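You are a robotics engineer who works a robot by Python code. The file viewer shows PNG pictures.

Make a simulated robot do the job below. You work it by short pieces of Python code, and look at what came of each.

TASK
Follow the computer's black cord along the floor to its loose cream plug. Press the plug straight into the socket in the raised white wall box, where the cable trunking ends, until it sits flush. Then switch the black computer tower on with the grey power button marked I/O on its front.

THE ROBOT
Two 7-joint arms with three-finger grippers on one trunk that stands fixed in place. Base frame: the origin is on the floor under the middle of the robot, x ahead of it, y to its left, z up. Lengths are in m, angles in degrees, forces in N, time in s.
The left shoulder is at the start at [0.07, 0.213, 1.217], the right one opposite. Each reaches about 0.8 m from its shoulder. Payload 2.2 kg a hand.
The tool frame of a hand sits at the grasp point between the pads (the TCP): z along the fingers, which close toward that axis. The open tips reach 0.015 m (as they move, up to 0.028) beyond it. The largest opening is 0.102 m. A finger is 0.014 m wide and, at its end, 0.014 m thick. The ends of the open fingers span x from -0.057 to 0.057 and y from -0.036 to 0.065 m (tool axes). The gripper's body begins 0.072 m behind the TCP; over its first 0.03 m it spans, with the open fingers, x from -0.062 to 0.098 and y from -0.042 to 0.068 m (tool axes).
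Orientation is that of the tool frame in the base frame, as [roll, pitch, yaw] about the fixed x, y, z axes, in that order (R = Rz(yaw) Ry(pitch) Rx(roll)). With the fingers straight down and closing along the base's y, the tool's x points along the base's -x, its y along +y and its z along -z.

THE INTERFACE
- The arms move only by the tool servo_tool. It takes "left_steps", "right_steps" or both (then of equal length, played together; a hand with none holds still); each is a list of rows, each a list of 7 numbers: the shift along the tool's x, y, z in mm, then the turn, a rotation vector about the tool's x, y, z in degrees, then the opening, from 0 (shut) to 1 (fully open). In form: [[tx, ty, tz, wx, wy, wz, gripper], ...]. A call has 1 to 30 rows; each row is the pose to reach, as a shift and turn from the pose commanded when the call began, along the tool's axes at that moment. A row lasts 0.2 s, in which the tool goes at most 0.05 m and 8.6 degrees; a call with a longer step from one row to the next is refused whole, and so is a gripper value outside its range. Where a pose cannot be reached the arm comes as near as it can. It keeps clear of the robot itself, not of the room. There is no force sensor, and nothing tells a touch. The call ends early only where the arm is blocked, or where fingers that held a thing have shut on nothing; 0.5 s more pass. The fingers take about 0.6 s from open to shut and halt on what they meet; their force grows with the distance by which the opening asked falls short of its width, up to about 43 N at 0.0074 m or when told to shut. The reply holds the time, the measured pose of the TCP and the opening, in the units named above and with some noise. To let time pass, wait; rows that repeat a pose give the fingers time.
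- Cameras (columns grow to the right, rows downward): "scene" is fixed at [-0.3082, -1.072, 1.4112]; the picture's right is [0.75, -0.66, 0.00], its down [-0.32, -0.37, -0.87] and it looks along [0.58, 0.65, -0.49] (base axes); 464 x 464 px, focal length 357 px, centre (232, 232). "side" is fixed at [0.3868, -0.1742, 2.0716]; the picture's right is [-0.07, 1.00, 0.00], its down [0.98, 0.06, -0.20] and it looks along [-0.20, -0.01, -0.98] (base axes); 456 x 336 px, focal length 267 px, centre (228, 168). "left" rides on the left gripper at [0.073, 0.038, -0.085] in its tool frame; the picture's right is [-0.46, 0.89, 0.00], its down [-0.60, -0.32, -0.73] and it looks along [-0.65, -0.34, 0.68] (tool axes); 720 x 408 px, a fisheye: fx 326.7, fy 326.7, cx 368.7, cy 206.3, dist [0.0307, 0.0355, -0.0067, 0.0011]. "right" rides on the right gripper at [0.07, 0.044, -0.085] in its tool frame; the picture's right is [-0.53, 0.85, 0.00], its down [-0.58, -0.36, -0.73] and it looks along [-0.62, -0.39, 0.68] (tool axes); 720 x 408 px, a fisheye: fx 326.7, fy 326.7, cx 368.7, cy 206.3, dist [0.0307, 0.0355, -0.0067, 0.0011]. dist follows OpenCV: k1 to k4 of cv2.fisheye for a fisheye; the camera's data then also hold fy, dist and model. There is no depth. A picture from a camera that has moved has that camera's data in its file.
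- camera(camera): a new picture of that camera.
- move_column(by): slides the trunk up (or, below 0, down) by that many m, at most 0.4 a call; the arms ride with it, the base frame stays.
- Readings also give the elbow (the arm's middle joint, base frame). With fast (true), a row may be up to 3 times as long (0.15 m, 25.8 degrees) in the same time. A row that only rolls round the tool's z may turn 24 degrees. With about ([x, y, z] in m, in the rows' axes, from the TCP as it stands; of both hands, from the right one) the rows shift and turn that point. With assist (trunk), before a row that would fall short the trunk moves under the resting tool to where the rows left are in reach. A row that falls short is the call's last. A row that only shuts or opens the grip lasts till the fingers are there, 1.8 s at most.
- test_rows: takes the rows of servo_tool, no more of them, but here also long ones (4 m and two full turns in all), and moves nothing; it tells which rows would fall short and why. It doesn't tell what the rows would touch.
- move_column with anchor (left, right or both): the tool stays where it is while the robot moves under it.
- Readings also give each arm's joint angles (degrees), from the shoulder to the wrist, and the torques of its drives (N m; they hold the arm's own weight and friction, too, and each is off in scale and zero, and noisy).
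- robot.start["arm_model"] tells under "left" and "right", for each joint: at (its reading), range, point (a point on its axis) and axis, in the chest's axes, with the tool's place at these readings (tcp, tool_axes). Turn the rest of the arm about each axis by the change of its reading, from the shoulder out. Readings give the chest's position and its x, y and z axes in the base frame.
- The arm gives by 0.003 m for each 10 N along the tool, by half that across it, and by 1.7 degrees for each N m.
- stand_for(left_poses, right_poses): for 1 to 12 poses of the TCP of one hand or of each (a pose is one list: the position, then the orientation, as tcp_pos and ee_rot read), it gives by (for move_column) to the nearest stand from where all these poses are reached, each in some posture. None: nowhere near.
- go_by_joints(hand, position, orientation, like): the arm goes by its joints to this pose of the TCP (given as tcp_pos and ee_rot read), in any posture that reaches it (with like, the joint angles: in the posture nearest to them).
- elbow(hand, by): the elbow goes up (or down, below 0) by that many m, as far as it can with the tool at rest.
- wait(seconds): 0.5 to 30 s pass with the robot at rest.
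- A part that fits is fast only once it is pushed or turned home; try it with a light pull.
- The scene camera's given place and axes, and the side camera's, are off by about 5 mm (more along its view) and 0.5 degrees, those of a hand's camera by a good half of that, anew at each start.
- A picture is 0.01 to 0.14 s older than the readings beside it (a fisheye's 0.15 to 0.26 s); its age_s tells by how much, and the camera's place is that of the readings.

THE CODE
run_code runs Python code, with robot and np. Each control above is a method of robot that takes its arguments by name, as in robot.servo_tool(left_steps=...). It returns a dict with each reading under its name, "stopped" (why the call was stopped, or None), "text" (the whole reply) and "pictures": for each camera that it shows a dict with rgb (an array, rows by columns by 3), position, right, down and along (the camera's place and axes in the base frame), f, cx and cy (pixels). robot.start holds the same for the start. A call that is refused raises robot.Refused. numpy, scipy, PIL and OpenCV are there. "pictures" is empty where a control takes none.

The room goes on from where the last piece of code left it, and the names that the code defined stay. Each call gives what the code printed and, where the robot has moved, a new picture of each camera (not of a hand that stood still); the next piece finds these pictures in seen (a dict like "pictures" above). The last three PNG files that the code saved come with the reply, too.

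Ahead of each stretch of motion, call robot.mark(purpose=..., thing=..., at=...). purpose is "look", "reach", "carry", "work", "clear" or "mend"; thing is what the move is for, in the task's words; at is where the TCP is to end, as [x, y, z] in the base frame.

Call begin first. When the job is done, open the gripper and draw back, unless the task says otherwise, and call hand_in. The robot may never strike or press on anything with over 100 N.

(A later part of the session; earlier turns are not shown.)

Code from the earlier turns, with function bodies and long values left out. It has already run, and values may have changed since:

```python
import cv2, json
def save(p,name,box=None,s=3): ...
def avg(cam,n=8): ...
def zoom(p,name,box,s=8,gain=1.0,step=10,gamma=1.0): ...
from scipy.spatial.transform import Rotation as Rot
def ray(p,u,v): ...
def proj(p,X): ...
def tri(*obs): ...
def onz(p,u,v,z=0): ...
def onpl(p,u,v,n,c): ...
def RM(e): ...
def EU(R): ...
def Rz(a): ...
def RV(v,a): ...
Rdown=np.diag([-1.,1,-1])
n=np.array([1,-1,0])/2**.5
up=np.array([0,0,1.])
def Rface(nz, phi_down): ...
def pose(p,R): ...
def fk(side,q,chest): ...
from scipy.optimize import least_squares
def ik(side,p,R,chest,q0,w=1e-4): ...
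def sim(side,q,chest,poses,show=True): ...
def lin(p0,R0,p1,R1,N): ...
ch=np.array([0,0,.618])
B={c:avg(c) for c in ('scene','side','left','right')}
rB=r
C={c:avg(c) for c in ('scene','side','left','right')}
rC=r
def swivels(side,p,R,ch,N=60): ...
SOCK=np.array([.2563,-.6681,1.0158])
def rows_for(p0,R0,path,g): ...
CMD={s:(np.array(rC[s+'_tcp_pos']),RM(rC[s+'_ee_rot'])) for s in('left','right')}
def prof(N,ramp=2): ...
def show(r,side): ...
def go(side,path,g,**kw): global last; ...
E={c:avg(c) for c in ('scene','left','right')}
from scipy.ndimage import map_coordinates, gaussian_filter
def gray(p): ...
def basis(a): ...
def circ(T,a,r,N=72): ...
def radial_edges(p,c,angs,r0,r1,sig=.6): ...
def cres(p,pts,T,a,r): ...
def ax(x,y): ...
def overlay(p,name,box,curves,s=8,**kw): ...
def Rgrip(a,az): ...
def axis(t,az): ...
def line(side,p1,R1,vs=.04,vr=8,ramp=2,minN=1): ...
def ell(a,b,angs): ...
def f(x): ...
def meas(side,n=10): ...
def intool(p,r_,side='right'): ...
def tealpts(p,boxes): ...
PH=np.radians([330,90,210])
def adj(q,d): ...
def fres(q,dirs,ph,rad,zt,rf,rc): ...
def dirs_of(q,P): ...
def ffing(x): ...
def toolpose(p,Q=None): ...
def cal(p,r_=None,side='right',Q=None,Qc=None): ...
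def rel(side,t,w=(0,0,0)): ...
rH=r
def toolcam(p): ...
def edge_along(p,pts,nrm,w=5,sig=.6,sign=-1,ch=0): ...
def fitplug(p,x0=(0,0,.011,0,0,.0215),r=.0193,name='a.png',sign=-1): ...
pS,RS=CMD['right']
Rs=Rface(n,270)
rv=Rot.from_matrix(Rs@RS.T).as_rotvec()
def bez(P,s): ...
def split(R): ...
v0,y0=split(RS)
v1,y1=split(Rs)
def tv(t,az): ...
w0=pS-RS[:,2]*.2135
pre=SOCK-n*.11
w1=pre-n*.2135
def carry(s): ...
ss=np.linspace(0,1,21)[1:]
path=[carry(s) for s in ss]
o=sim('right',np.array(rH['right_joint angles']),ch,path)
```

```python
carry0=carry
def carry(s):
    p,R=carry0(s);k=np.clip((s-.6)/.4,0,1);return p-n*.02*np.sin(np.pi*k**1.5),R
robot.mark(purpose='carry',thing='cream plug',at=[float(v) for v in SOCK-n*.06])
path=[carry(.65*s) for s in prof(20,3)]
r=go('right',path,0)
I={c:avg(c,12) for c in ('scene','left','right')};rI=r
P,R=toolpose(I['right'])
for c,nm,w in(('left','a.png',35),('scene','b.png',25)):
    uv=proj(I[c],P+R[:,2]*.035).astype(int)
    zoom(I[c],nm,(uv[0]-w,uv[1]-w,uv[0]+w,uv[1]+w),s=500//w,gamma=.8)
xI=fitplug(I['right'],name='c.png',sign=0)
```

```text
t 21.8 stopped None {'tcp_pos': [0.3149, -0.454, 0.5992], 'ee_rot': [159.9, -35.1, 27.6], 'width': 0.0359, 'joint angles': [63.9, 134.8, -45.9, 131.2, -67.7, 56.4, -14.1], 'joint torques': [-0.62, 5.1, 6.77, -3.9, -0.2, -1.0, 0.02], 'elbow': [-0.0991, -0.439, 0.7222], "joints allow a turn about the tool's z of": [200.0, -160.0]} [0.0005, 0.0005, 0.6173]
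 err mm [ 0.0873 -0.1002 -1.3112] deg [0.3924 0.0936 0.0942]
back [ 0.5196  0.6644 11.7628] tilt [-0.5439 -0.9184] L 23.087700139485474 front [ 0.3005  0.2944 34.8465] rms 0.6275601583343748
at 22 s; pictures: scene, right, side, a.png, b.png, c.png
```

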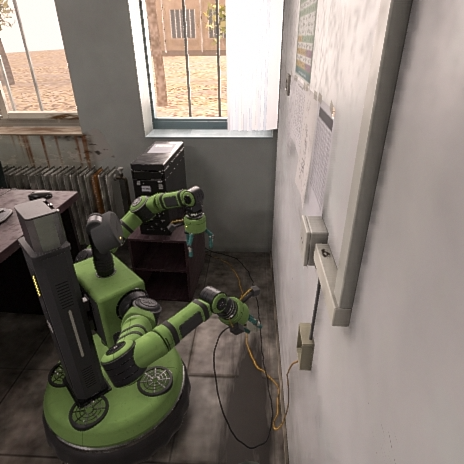

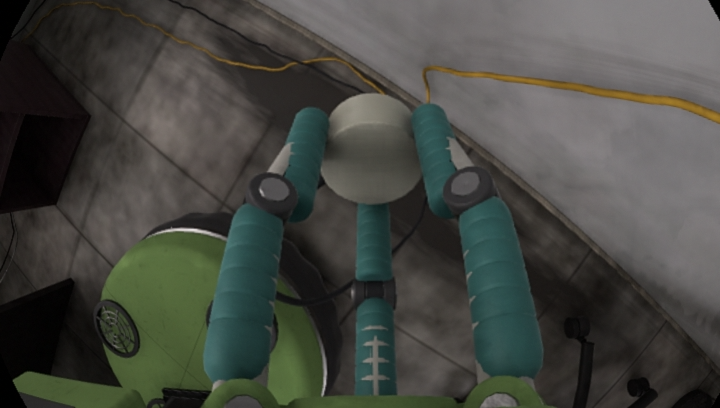

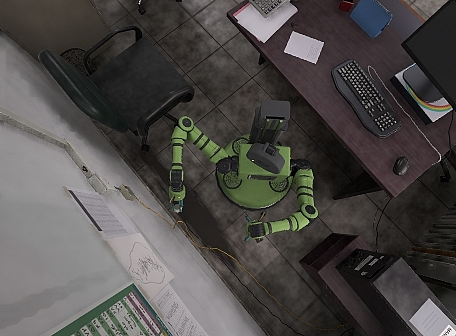

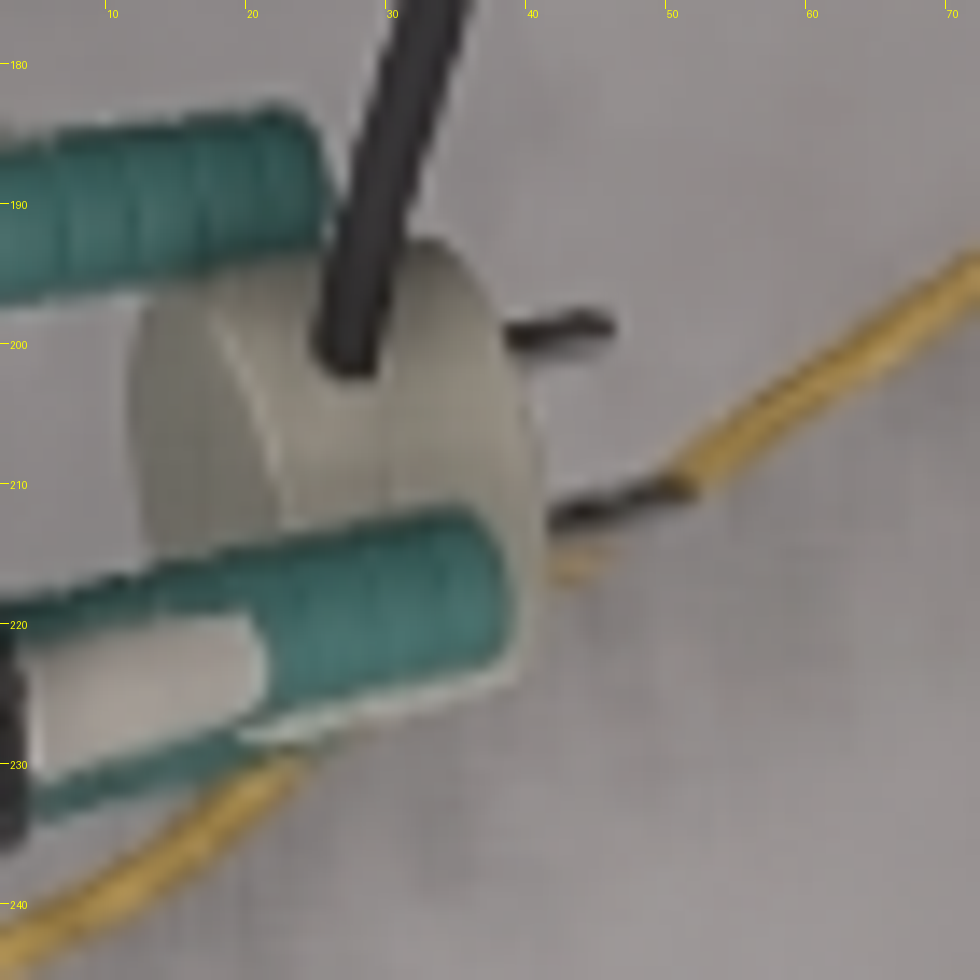

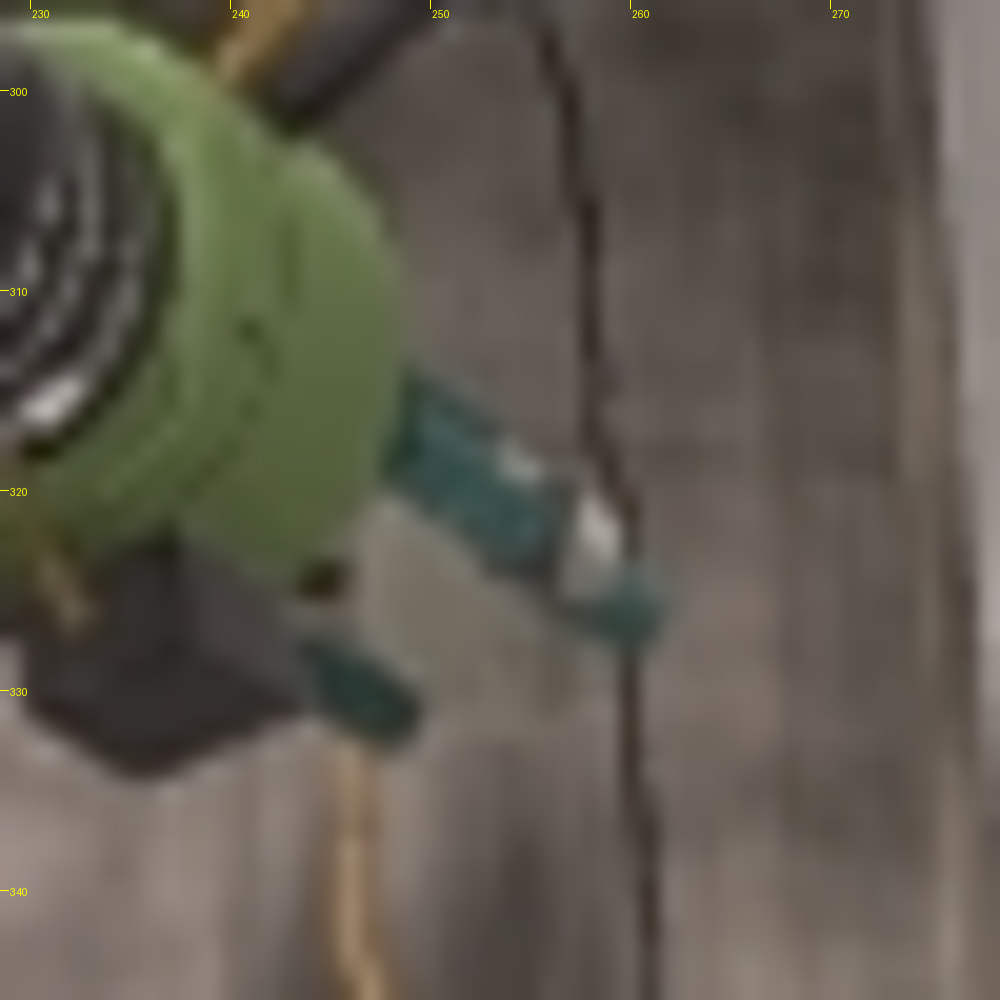

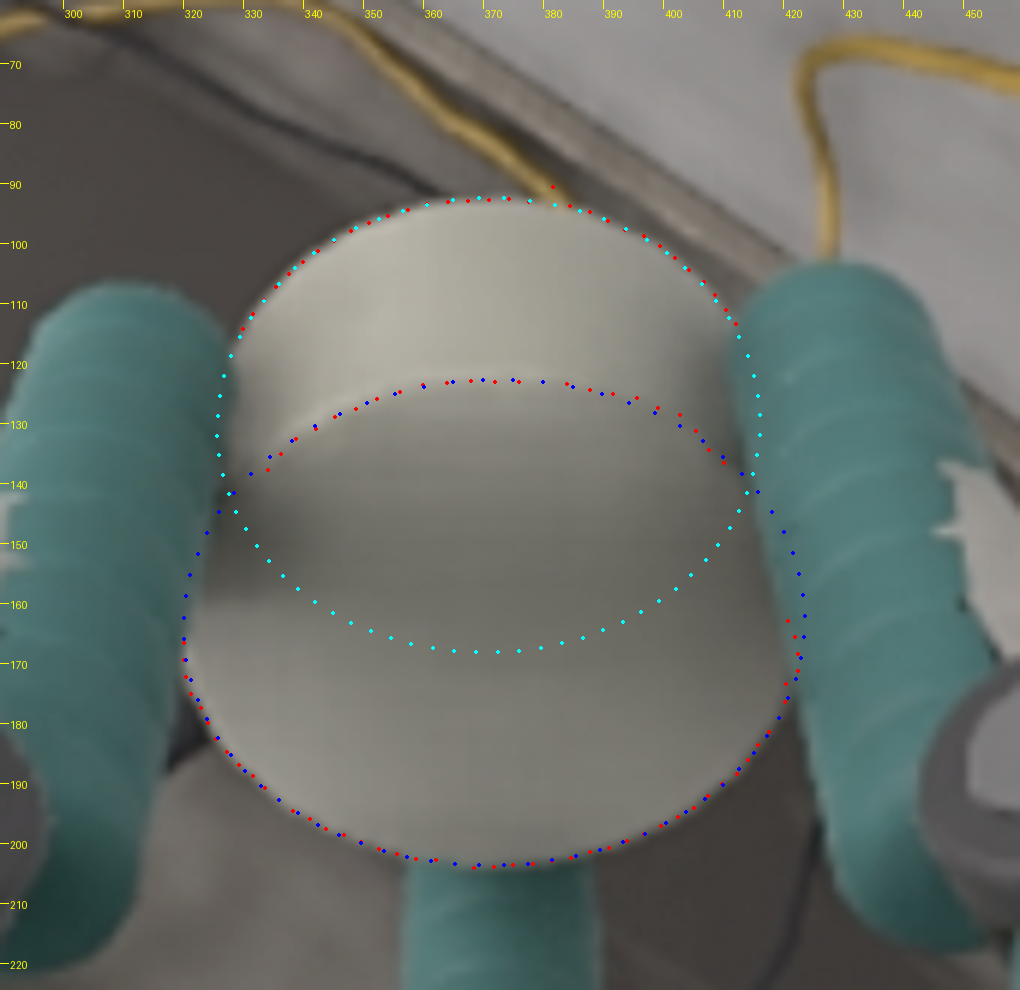

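```python
def cam_in(p,P,R):
    q=dict(p);q['position']=R.T@(p['position']-P)
    for k in('right','down','along'): q[k]=R.T@p[k]
    return q
ql=cam_in(I['left'],P,R);print(ql['position'])
Z=np.array([0,0,1.])
front=np.array([(33.5,192.7),(36,195),(38,198),(40,204),(41.3,209),(41.7,215),(41,221)])
back=np.array([(12.3,198),(11.6,203),(12,209),(13,214),(17.5,198.5),(20,203.5),(21.7,208.5),(22.5,213)])
def g(d):
    q=adj(ql,np.r_[0,0,0,ql['right']*d[0]+ql['down']*d[1]])
    o=[]
    for pts,z in((front,.0345),(back,.012)):
        uv=proj(q,circ(Z*z,Z,.019,2000));o+=[np.linalg.norm(uv-p_,axis=1).min() for p_ in pts]
    o+=list(2*(proj(q,Z*d[2])-np.array([(45.8+51.8)/2,(198.6+210.4)/2])))
    return np.array(o)
s=least_squares(g,[0,0,.053],x_scale=.003);print(s.x,s.fun.round(1))
q=adj(ql,np.r_[0,0,0,ql['right']*s.x[0]+ql['down']*s.x[1]]);zt=s.x[2]
for roll in(-15,-10,-5,0,5,10,15):
    e=Rz(roll)@[1,0,0];c=Rz(roll)@[0,-1,0]
    print(roll,proj(q,Z*zt+e*.0095)-proj(q,Z*zt-e*.0095),proj(q,Z*.0232+c*.019))
print('seen',51.8-45.8,210.4-198.6,'cord',27.5,200.5)
cur=[(circ(Z*.0345,Z,.019),'cyan'),(circ(Z*.012,Z,.019),'blue'),(np.array([[sx*.0095,0,z] for sx in(-1,1) for z in np.linspace(.0345,zt,10)]),'red'),(circ(np.array([0,-.019,.0232]),np.array([0,1.,0]),.0035,20),'yellow')]
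cur+=[(circ(np.array([.026*np.cos(t),.026*np.sin(t),.028]),Z,.007,24),'lime') for t in PH]
overlay(q,'a.png',(3,175,73,245),cur,s=15,gamma=.8)
```

```text
[ 0.2748 -0.3607 -0.132 ]
[-0.0167  0.0082  0.0536] [0.5 0.2 0.3 0.3 0.7 0.7 0.9 0.  0.1 0.1 0.1 0.9 0.6 0.2 0.2 0.1 0.6]
-15 [6.1523 8.4147] [ 26.8964 195.7733]
-10 [6.0234 9.4869] [ 27.4039 196.5975]
-5 [ 5.8486 10.4868] [ 27.9034 197.5239]
0 [ 5.6293 11.4068] [ 28.3912 198.5454]
5 [ 5.3671 12.24  ] [ 28.8635 199.6542]
10 [ 5.0641 12.9801] [ 29.3167 200.8413]
15 [ 4.7225 13.6214] [ 29.7473 202.0972]
seen 6.0 11.800000000000011 cord 27.5 200.5
at 22 s; pictures: a.png
```

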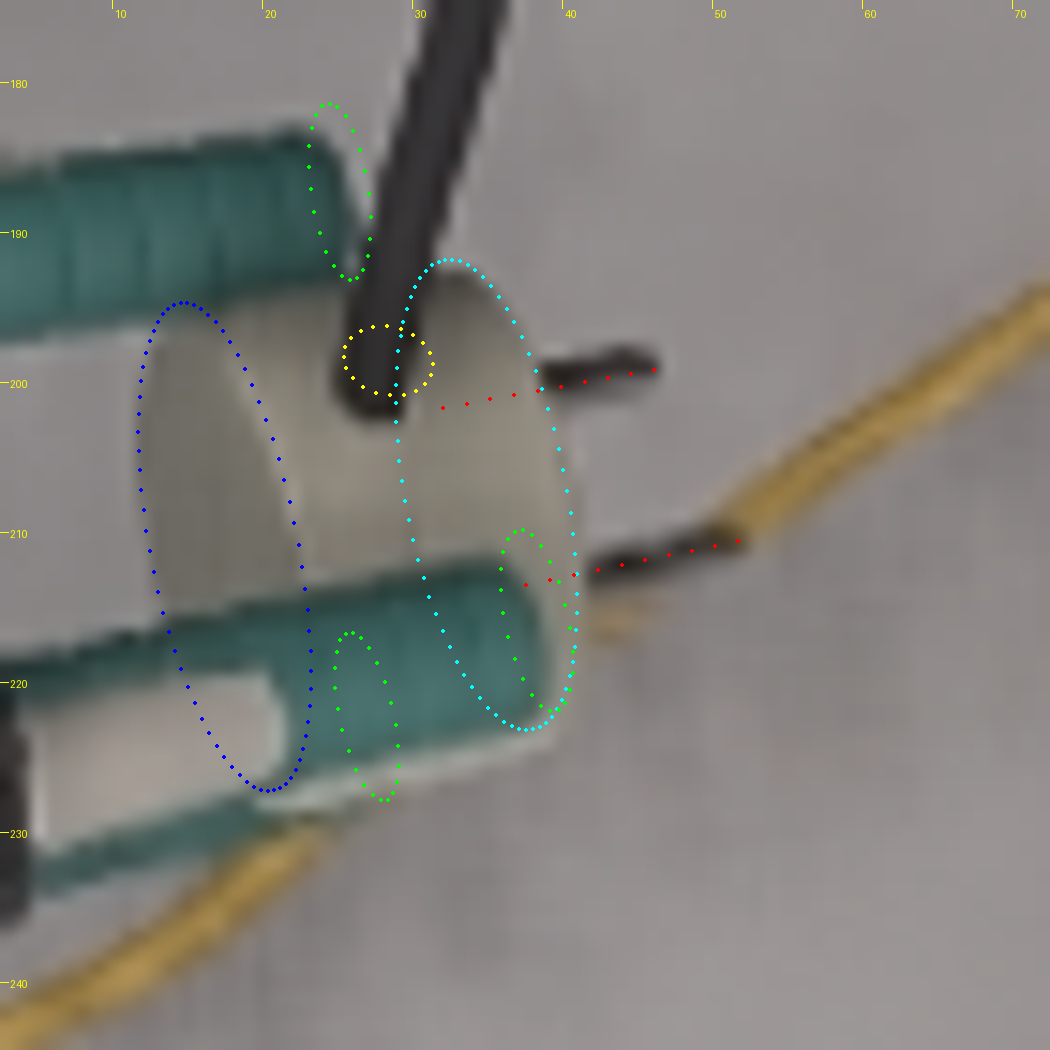

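```python
path=[carry(.65+.35*s) for s in prof(15,3)]
print(max(np.linalg.norm(a[0]-b[0]) for a,b in zip(path[:-1],path[1:])))
r=go('right',path,0)
J={c:avg(c,16) for c in ('scene','side','right')};rJ=r
P,R=toolpose(J['right']);print(P,EU(R))
zoom(J['scene'],'a.png',(245,205,325,275),s=15)
zoom(J['side'],'b.png',(90,150,150,200),s=18)
zoom(J['right'],'c.png',(280,0,470,140),s=7)
```

```text
0.0416360215164313
t 25.3 stopped None {'tcp_pos': [0.1787, -0.5904, 1.0126], 'ee_rot': [90.1, -0.2, 45.2], 'width': 0.0359, 'joint angles': [55.8, 133.9, 5.4, 87.6, -95.3, 71.8, -67.3], 'joint torques': [-3.89, 7.01, 4.13, -1.94, -0.82, -1.58, -0.03], 'elbow': [-0.0892, -0.4282, 0.7604], "joints allow a turn about the tool's z of": [240.0, -100.0]} [0.0005, 0.0004, 0.6175]
 err mm [ 0.1817 -0.0817 -3.2   ] deg [ 0.2123 -0.0703  0.2002]
[ 0.179  -0.5912  1.0139] [90.1196 -0.1659 44.9794]
at 26 s; pictures: scene, right, side, a.png, b.png, c.png
```

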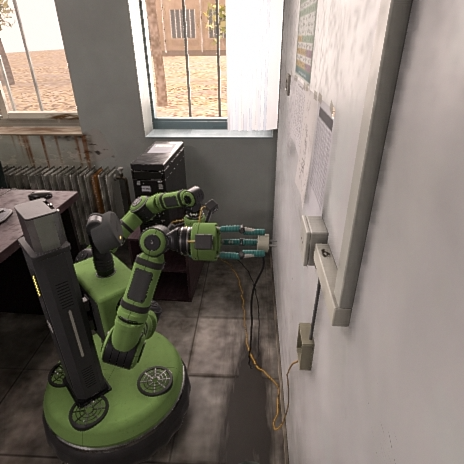

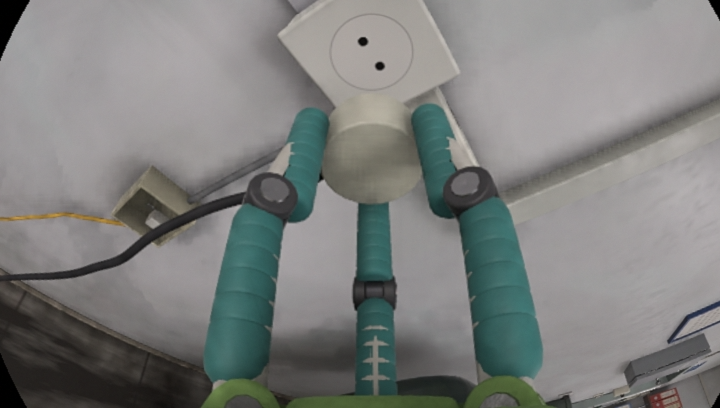

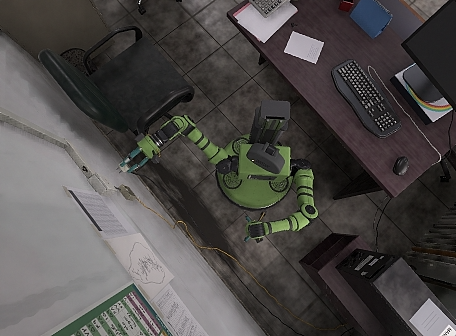

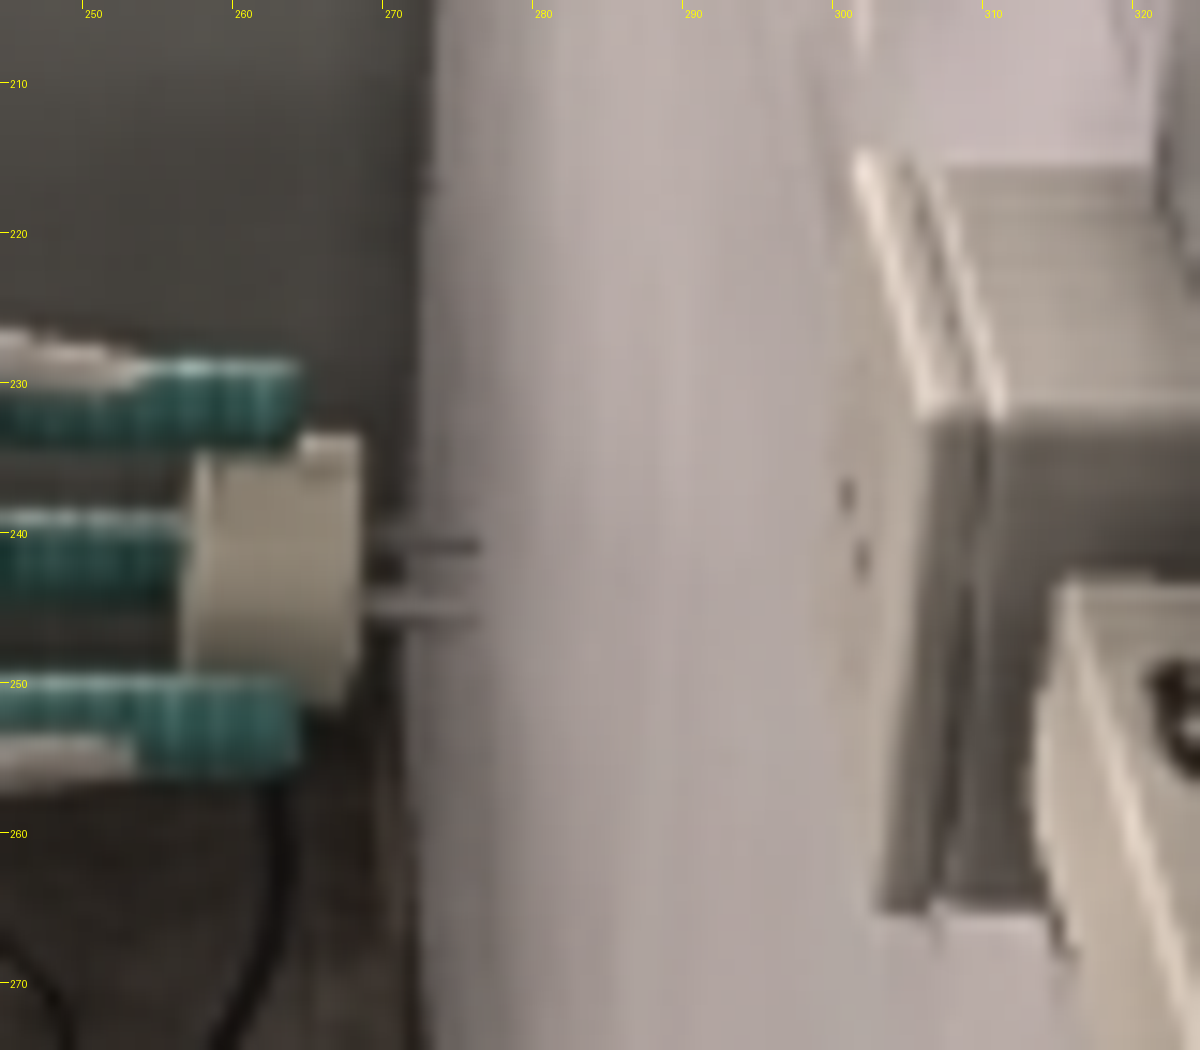

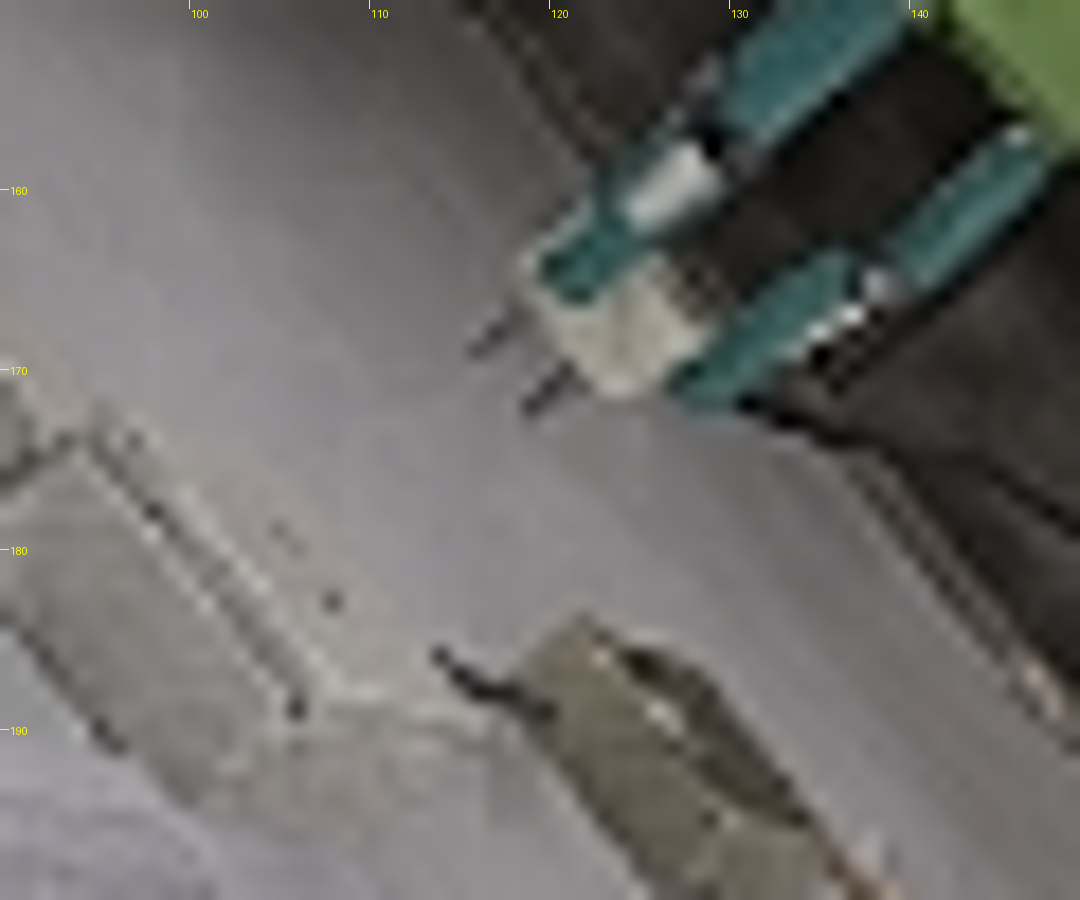

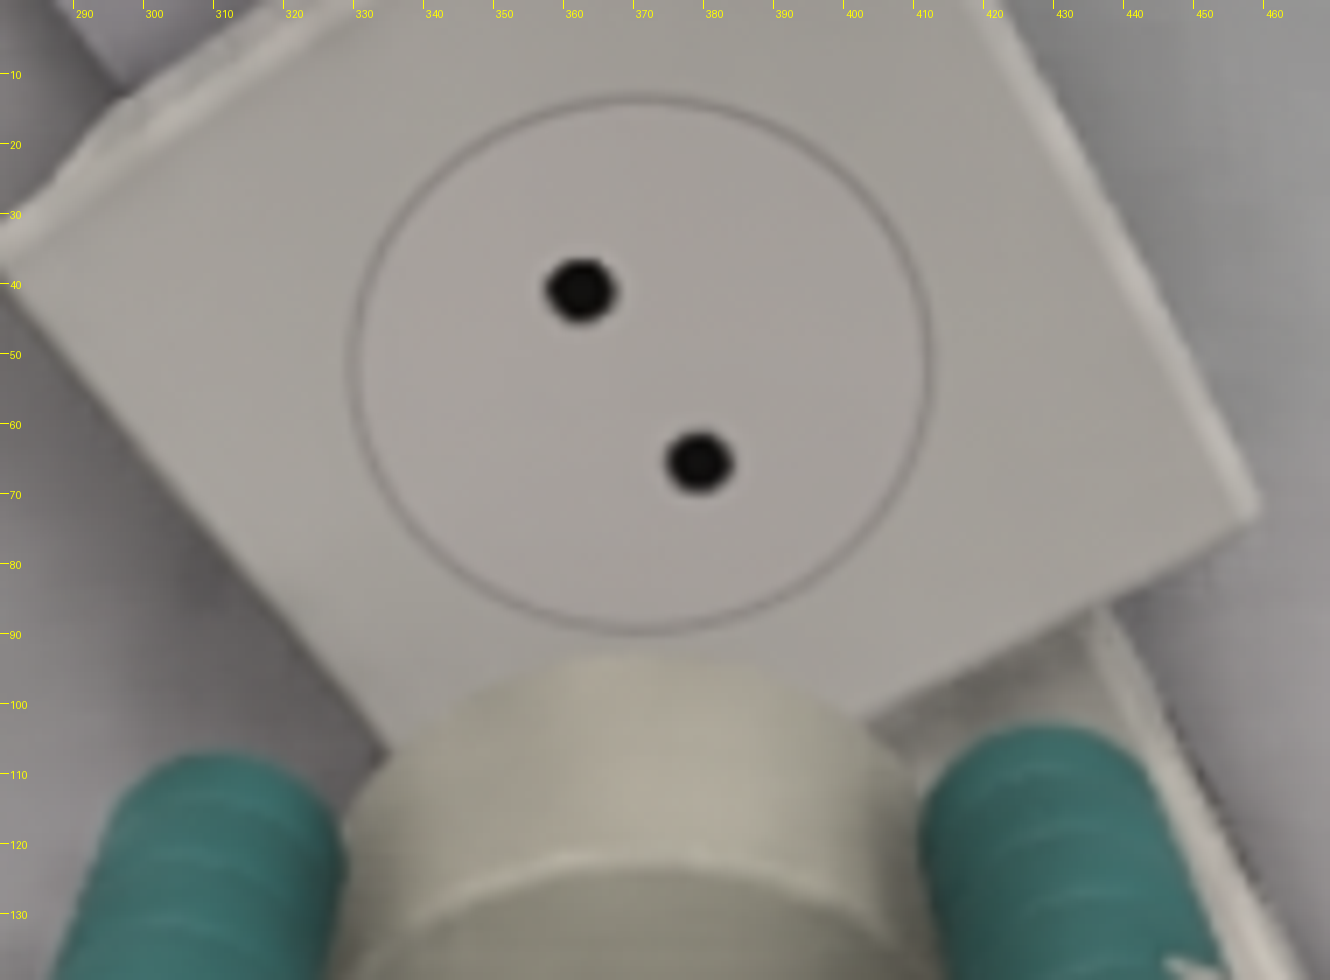

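```python
def blob(p,c,w):
    g=gray(p);c=np.array(c,float)
    for _ in range(4):
        x0,y0=np.round(c).astype(int);yy,xx=np.mgrid[y0-w:y0+w+1,x0-w:x0+w+1];sub=g[yy,xx]
        bg=np.median(np.r_[sub[0],sub[-1],sub[:,0],sub[:,-1]]);W=np.clip(bg-sub-.15*(bg-sub.min()),0,None)
        c=np.array([(W*xx).sum(),(W*yy).sum()])/W.sum()
    return c
qJ=toolcam(J['right'])
hJ=[blob(qJ,(362.5,41),8),blob(qJ,(379.5,65.5),8)]
hS=[blob(J['scene'],(301,237.4),2),blob(J['scene'],(302,241.8),2)]
hB=[blob(B['right'],(102.2,336.3),5),blob(B['right'],(87,331.8),5)]
print(hJ,hS,hB)
def shifted(p,P,R,X,uv):
    q=cam_in(p,P,R);fn=lambda d:adj(q,np.r_[0,0,0,q['right']*d[0]+q['down']*d[1]])
    s=least_squares(lambda d:(proj(fn(d),X)-uv).ravel(),[0,0],x_scale=.003);print('shift',np.degrees(s.x),s.fun.round(2));return fn(s.x)
tips=np.array([[.0255*np.cos(t),.0255*np.sin(t),.027] for t in PH])
qS=shifted(J['scene'],P,R,np.array([[.0095,0,.0535],[-.0095,0,.0535],tips[1],tips[2]]),np.array([(276.4,240.5),(276.8,245.4),(264.3,231.5),(264.3,252.8)]))
qD=shifted(J['side'],P,R,np.array([[.0095,0,.0535],[-.0095,0,.0535]]),np.array([(118.5,172.4),(115.3,169)]))
qB=cam_in(cal(B['right'],rB),P,R)
for k in(0,1):
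    print(tri((qJ,*hJ[k]),(qS,*hS[k])),tri((qJ,*hJ[k]),(qB,*hB[k])),tri((qJ,*hJ[k]),(qD,*[(108,182.7),(105.1,179.1)][k])))
for z in(.104,.107,.11,.113):
    a_,b_=[onz(qJ,*h,z) for h in hJ];print(z,(a_+b_)/2*1000,np.linalg.norm(a_-b_)*1000,np.degrees(np.arctan2(*(a_-b_)[1::-1])))
for roll in(-6,-3,0,3,6):
    e=Rz(roll)@[1,0,0];print(roll,proj(qS,Z*zt+e*.0095)-proj(qS,Z*zt-e*.0095))
print(gray(J['scene'])[236:250,268:280].round(0))
cur=[(circ(Z*.0345,Z,.019),'cyan'),(circ(Z*.012,Z,.019),'blue'),(np.array([[sx*.0095,0,z] for sx in(-1,1) for z in np.linspace(.0345,.11,20)]),'red')]
cur+=[(circ(t,Z,.007,24),'lime') for t in tips]
overlay(qS,'a.png',(245,220,315,265),cur,s=18)
zoom(C['right'],'b.png',(0,0,720,220),s=2,step=40,gamma=.7)
```

```text
[array([362.5303,  41.0574]), array([379.4019,  65.6185])] [array([301.    , 237.6423]), array([302.    , 241.9157])] [array([102.2755, 336.3449]), array([ 87.1441, 331.9662])]
shift [0.6162 0.1839] [-0.25  0.06 -0.23 -0.48  0.56  0.7  -0.07 -0.28]
shift [-0.0463  0.2458] [-0.19  0.04  0.19 -0.04]
(array([0.0166, 0.0054, 0.1087]), [0.0001, 0.0001]) (array([0.0169, 0.0024, 0.108 ]), [0.003, 0.003]) (array([0.0173, 0.0052, 0.1081]), [0.0007, 0.0007])
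(array([-0.0023,  0.0054,  0.1088]), [0.0001, 0.0001]) (array([-0.0015,  0.0026,  0.1072]), [0.003, 0.003]) (array([-0.0016,  0.0054,  0.1081]), [0.0004, 0.0004])
0.104 [  8.6076   6.1911 104.    ] 18.283731849494785 -0.2739014741552503
0.107 [  7.6553   5.623  107.    ] 18.579409534661593 -0.27390147415522575
0.11 [  6.7031   5.055  110.    ] 18.875087219828412 -0.273901474155244
0.113 [  5.7508   4.487  113.    ] 19.1707649049952 -0.2739014741552414
-6 [-0.4792 -3.5637]
-3 [-0.4525 -3.9693]
0 [-0.4245 -4.3639]
3 [-0.3953 -4.7466]
6 [-0.3651 -5.1163]
[[122.  60.  45.  47.  64.  91.  96. 109. 115. 120. 129. 135.]
 [134.  61.  43.  45.  68.  90.  96. 109. 116. 123. 129. 135.]
 [132.  58.  40.  44.  66.  89.  93. 105. 113. 124. 131. 136.]
 [129.  58.  51.  59.  75.  92.  94. 104. 117. 125. 130. 135.]
 [127.  67.  65.  75.  80.  86.  94. 101. 107. 125. 130. 134.]
 [126.  60.  54.  64.  73.  73.  76.  77.  81. 119. 130. 134.]
 [123.  51.  35.  45.  79.  86.  96. 102. 110. 125. 131. 136.]
 [116.  50.  37.  45.  76.  86.  94. 102. 109. 123. 132. 137.]
 [104.  73.  74.  81.  93.  89.  97. 102. 114. 123. 132. 138.]
 [102.  81.  92. 101. 103. 106. 110. 112. 113. 123. 132. 138.]
 [100.  50.  52.  61.  71.  76.  88.  95. 101. 120. 132. 139.]
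 [100.  41.  27.  42.  84.  83.  90. 100. 111. 122. 132. 140.]
 [ 98.  42.  27.  49.  89.  90.  99. 107. 112. 120. 132. 140.]
 [ 74.  35.  28.  51.  88.  90.  99. 109. 113. 118. 129. 139.]]
at 26 s; pictures: a.png, b.png
```

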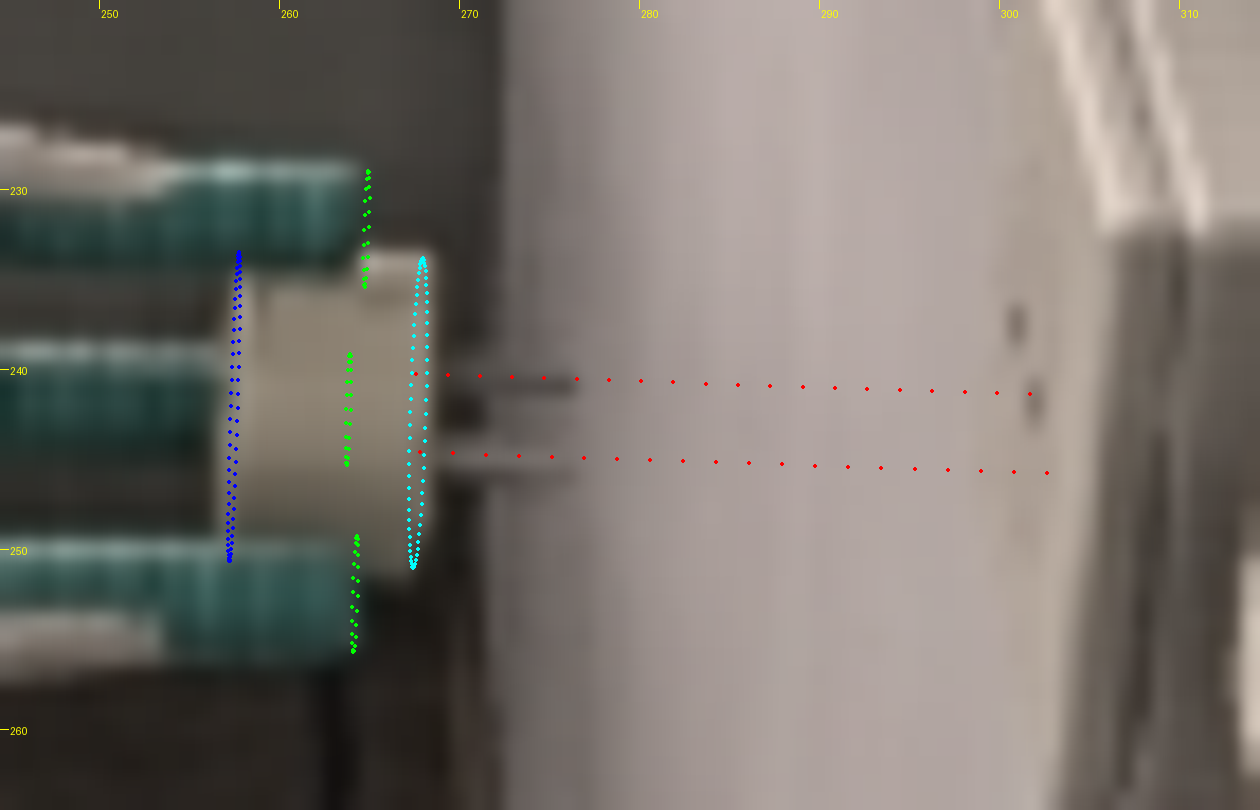

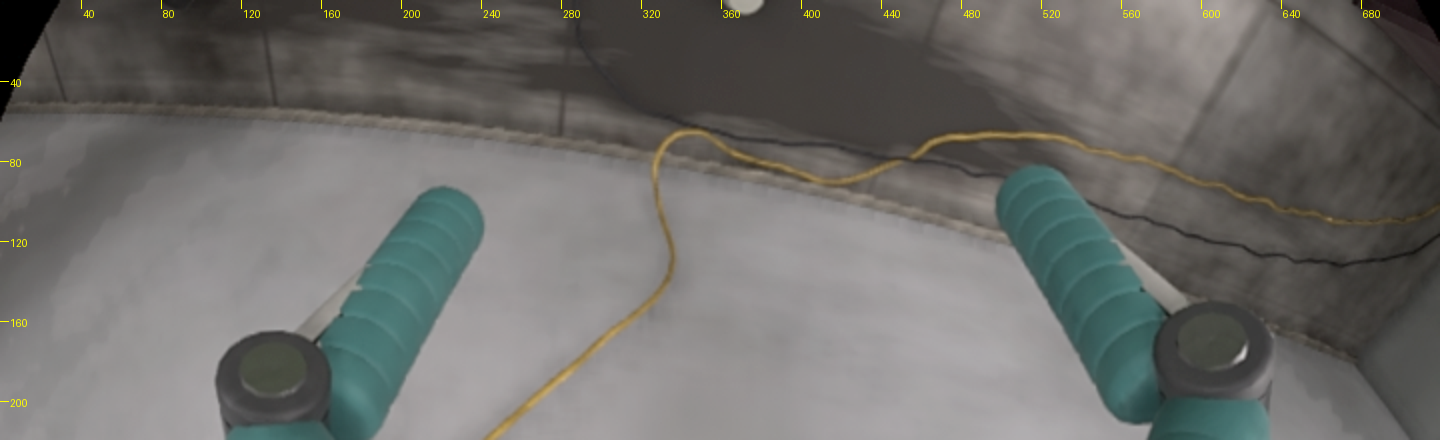

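```python
pc=cal(C['right'],rC)
us=np.array([20,60,100,140,180,220,260,300,360,400,440,480.]);vs=np.interp(us,[20,100,180,260,300,360,440,480],[56,57,62,72,78,89,108,118])
e,_=edge_along(pc,np.c_[us,vs],np.tile([0,1.],(len(us),1)),3,sign=1,ch=2)
W=np.array([onz(pc,*uv,.01) for uv in e]);print(np.degrees(np.arctan(np.polyfit(W[:,0],W[:,1],1)[0])),(W@n).round(3))
def ringfit(p,c0,r=None,name='a.png',holes=None,tilt=False):
    q=toolcam(p);g=gaussian_filter(gray(p),.6);c=np.array(c0,float);rr=r or .0245
    occ=np.zeros(g.shape,np.uint8)
    hull=cv2.convexHull(np.vstack([proj(q,circ(Z*z,Z,.0195)) for z in(.012,.0355)]).astype(np.int32));cv2.fillConvexPoly(occ,hull,1)
    a=p['rgb'].astype(int);occ|=(a[...,1]-a[...,0]>10).astype(np.uint8);occ=cv2.dilate(occ,np.ones((11,11),np.uint8))
    for w in(4,2):
        uv=proj(q,circ(c,Z,rr,120));nr=uv-proj(q,c);nr/=np.linalg.norm(nr,axis=1)[:,None];pts=[]
        for u,d in zip(uv,nr):
            if occ[int(u[1]),int(u[0])]: continue
            t=np.arange(-w,w,.05);v=map_coordinates(g,[u[1]+t*d[1],u[0]+t*d[0]],order=3,prefilter=False);v-=np.linspace(v[0],v[-1],len(v));pts.append(u+t[np.argmin(v)]*d)
        pts=np.array(pts)
        s=least_squares(lambda x:np.r_[cres(q,pts,x[:3],ax(*x[4:6]),x[3]),((x[3]-r) if r else (x[2]-c0[2]))*1e6,x[4:6]*(1 if tilt else 1e4)],np.r_[c,rr,0,0],x_scale=[.001]*4+[.03]*2,loss='soft_l1',f_scale=.3)
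        c=s.x[:3];rr=s.x[3]
    print('ring',c*1000,rr*1000,np.degrees(s.x[4:]),np.std(s.fun),len(pts))
    if name: overlay(q,name,(280,0,470,220),[(pts,'red'),(np.array([c+[.0095,0,0],c-[.0095,0,0]]),'yellow')],s=5)
    return c,rr
c,RR=ringfit(J['right'],[.0072,.0054,.1087],tilt=True)
c,RR=ringfit(J['right'],[.0072,.0054,.1087])
xJ=fitplug(J['right'],x0=xI,name='b.png',sign=0)
```

```text
44.96702280073396 [0.699 0.697 0.699 0.699 0.699 0.699 0.698 0.698 0.699 0.699 0.698 0.701]
ring [  7.1075   5.2988 108.7   ] 24.50926029445503 [0.3608 0.1567] 0.04552914263662893 107
ring [  7.1229   5.3024 108.7   ] 24.473022671235327 [0. 0.] 0.04963009894240223 107
back [ 0.1773  0.3049 12.2832] tilt [-0.6699 -0.4515] L 23.708733866079342 front [-0.0998  0.1181 35.9895] rms 1.3046911383761484
at 26 s; pictures: a.png, b.png
```

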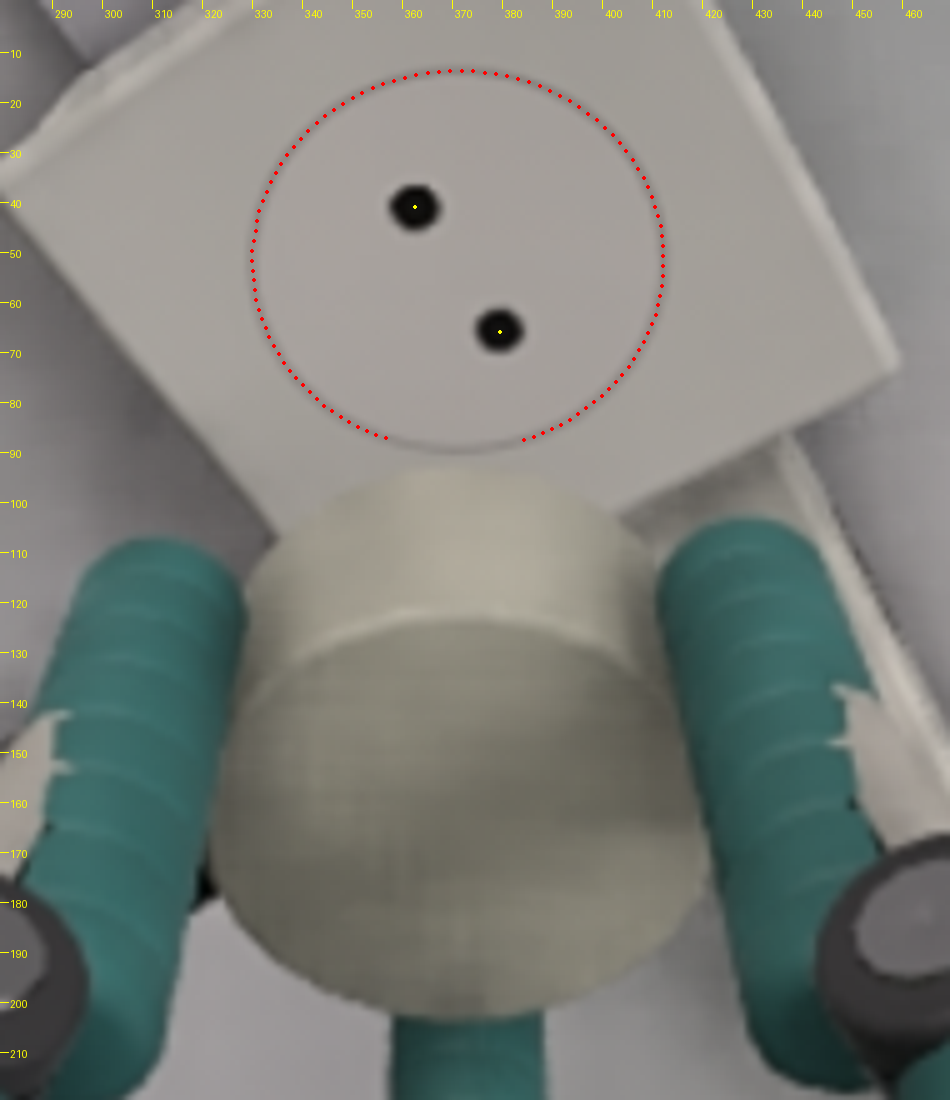

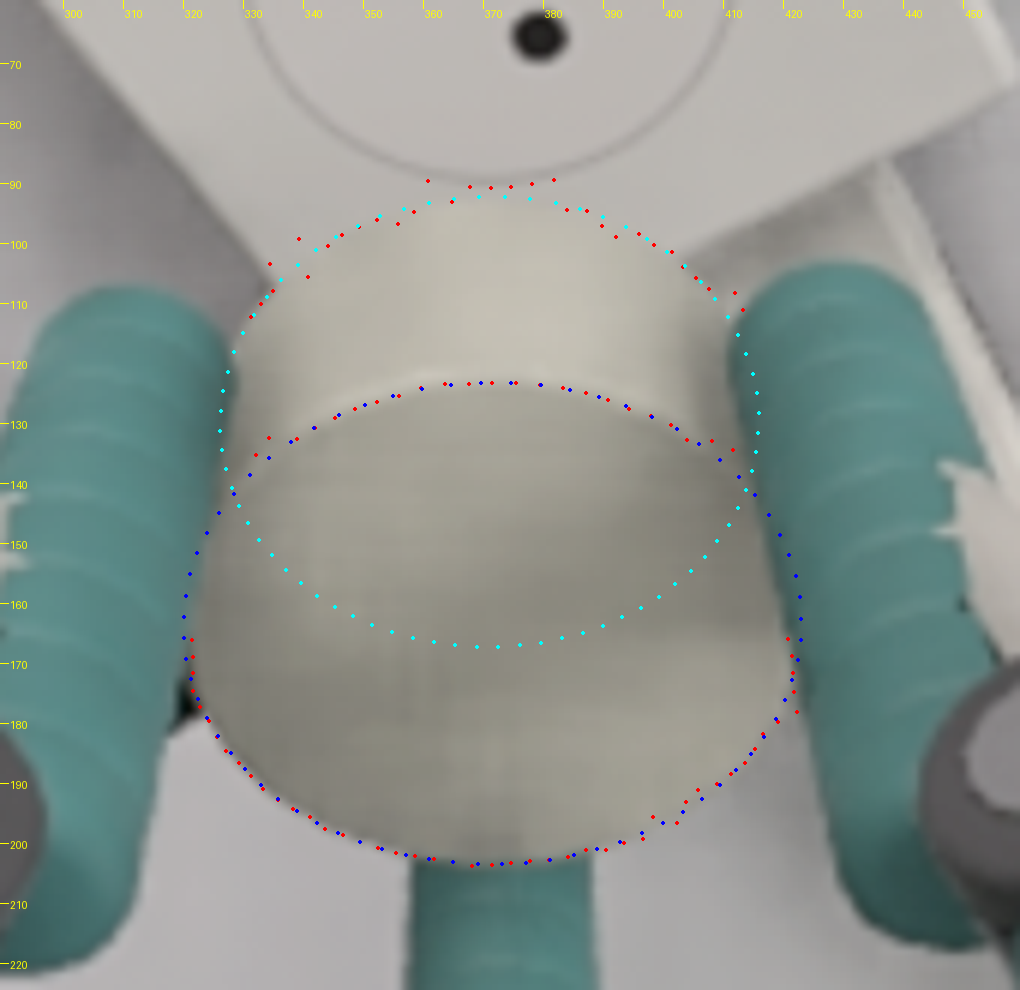

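```python
p1,R1=rel('right',[7.1,5.2,47],[0,0,-1.8])
r=go('right',line('right',p1,R1,vs=.016),0)
K={c:avg(c,16) for c in ('scene','side','right')};rK=r
cK,_=ringfit(K['right'],[0,0,.0617],r=RR)
zoom(K['scene'],'b.png',(265,215,325,265),s=18)
zoom(K['side'],'c.png',(90,160,135,195),s=22)
```

```text
t 27.0 stopped None {'tcp_pos': [0.2169, -0.6193, 1.0196], 'ee_rot': [90.0, 1.6, 45.2], 'width': 0.0359, 'joint angles': [48.8, 131.9, 5.6, 81.8, -97.1, 66.3, -69.8], 'joint torques': [-2.31, 8.8, 4.94, -1.96, -0.66, -1.58, 0.0], 'elbow': [-0.0659, -0.4362, 0.7746], "joints allow a turn about the tool's z of": [240.0, -100.0]} [0.0006, 0.0005, 0.6175]
 err mm [ 0.1273 -0.7682 -1.4   ] deg [ 0.1417 -0.1412  0.2   ]
ring [ 1.3358 -0.1697 61.6265] 24.473022671235814 [ 0. -0.] 0.049495217608085104 58
at 27 s; pictures: scene, right, side, a.png, b.png, c.png
```

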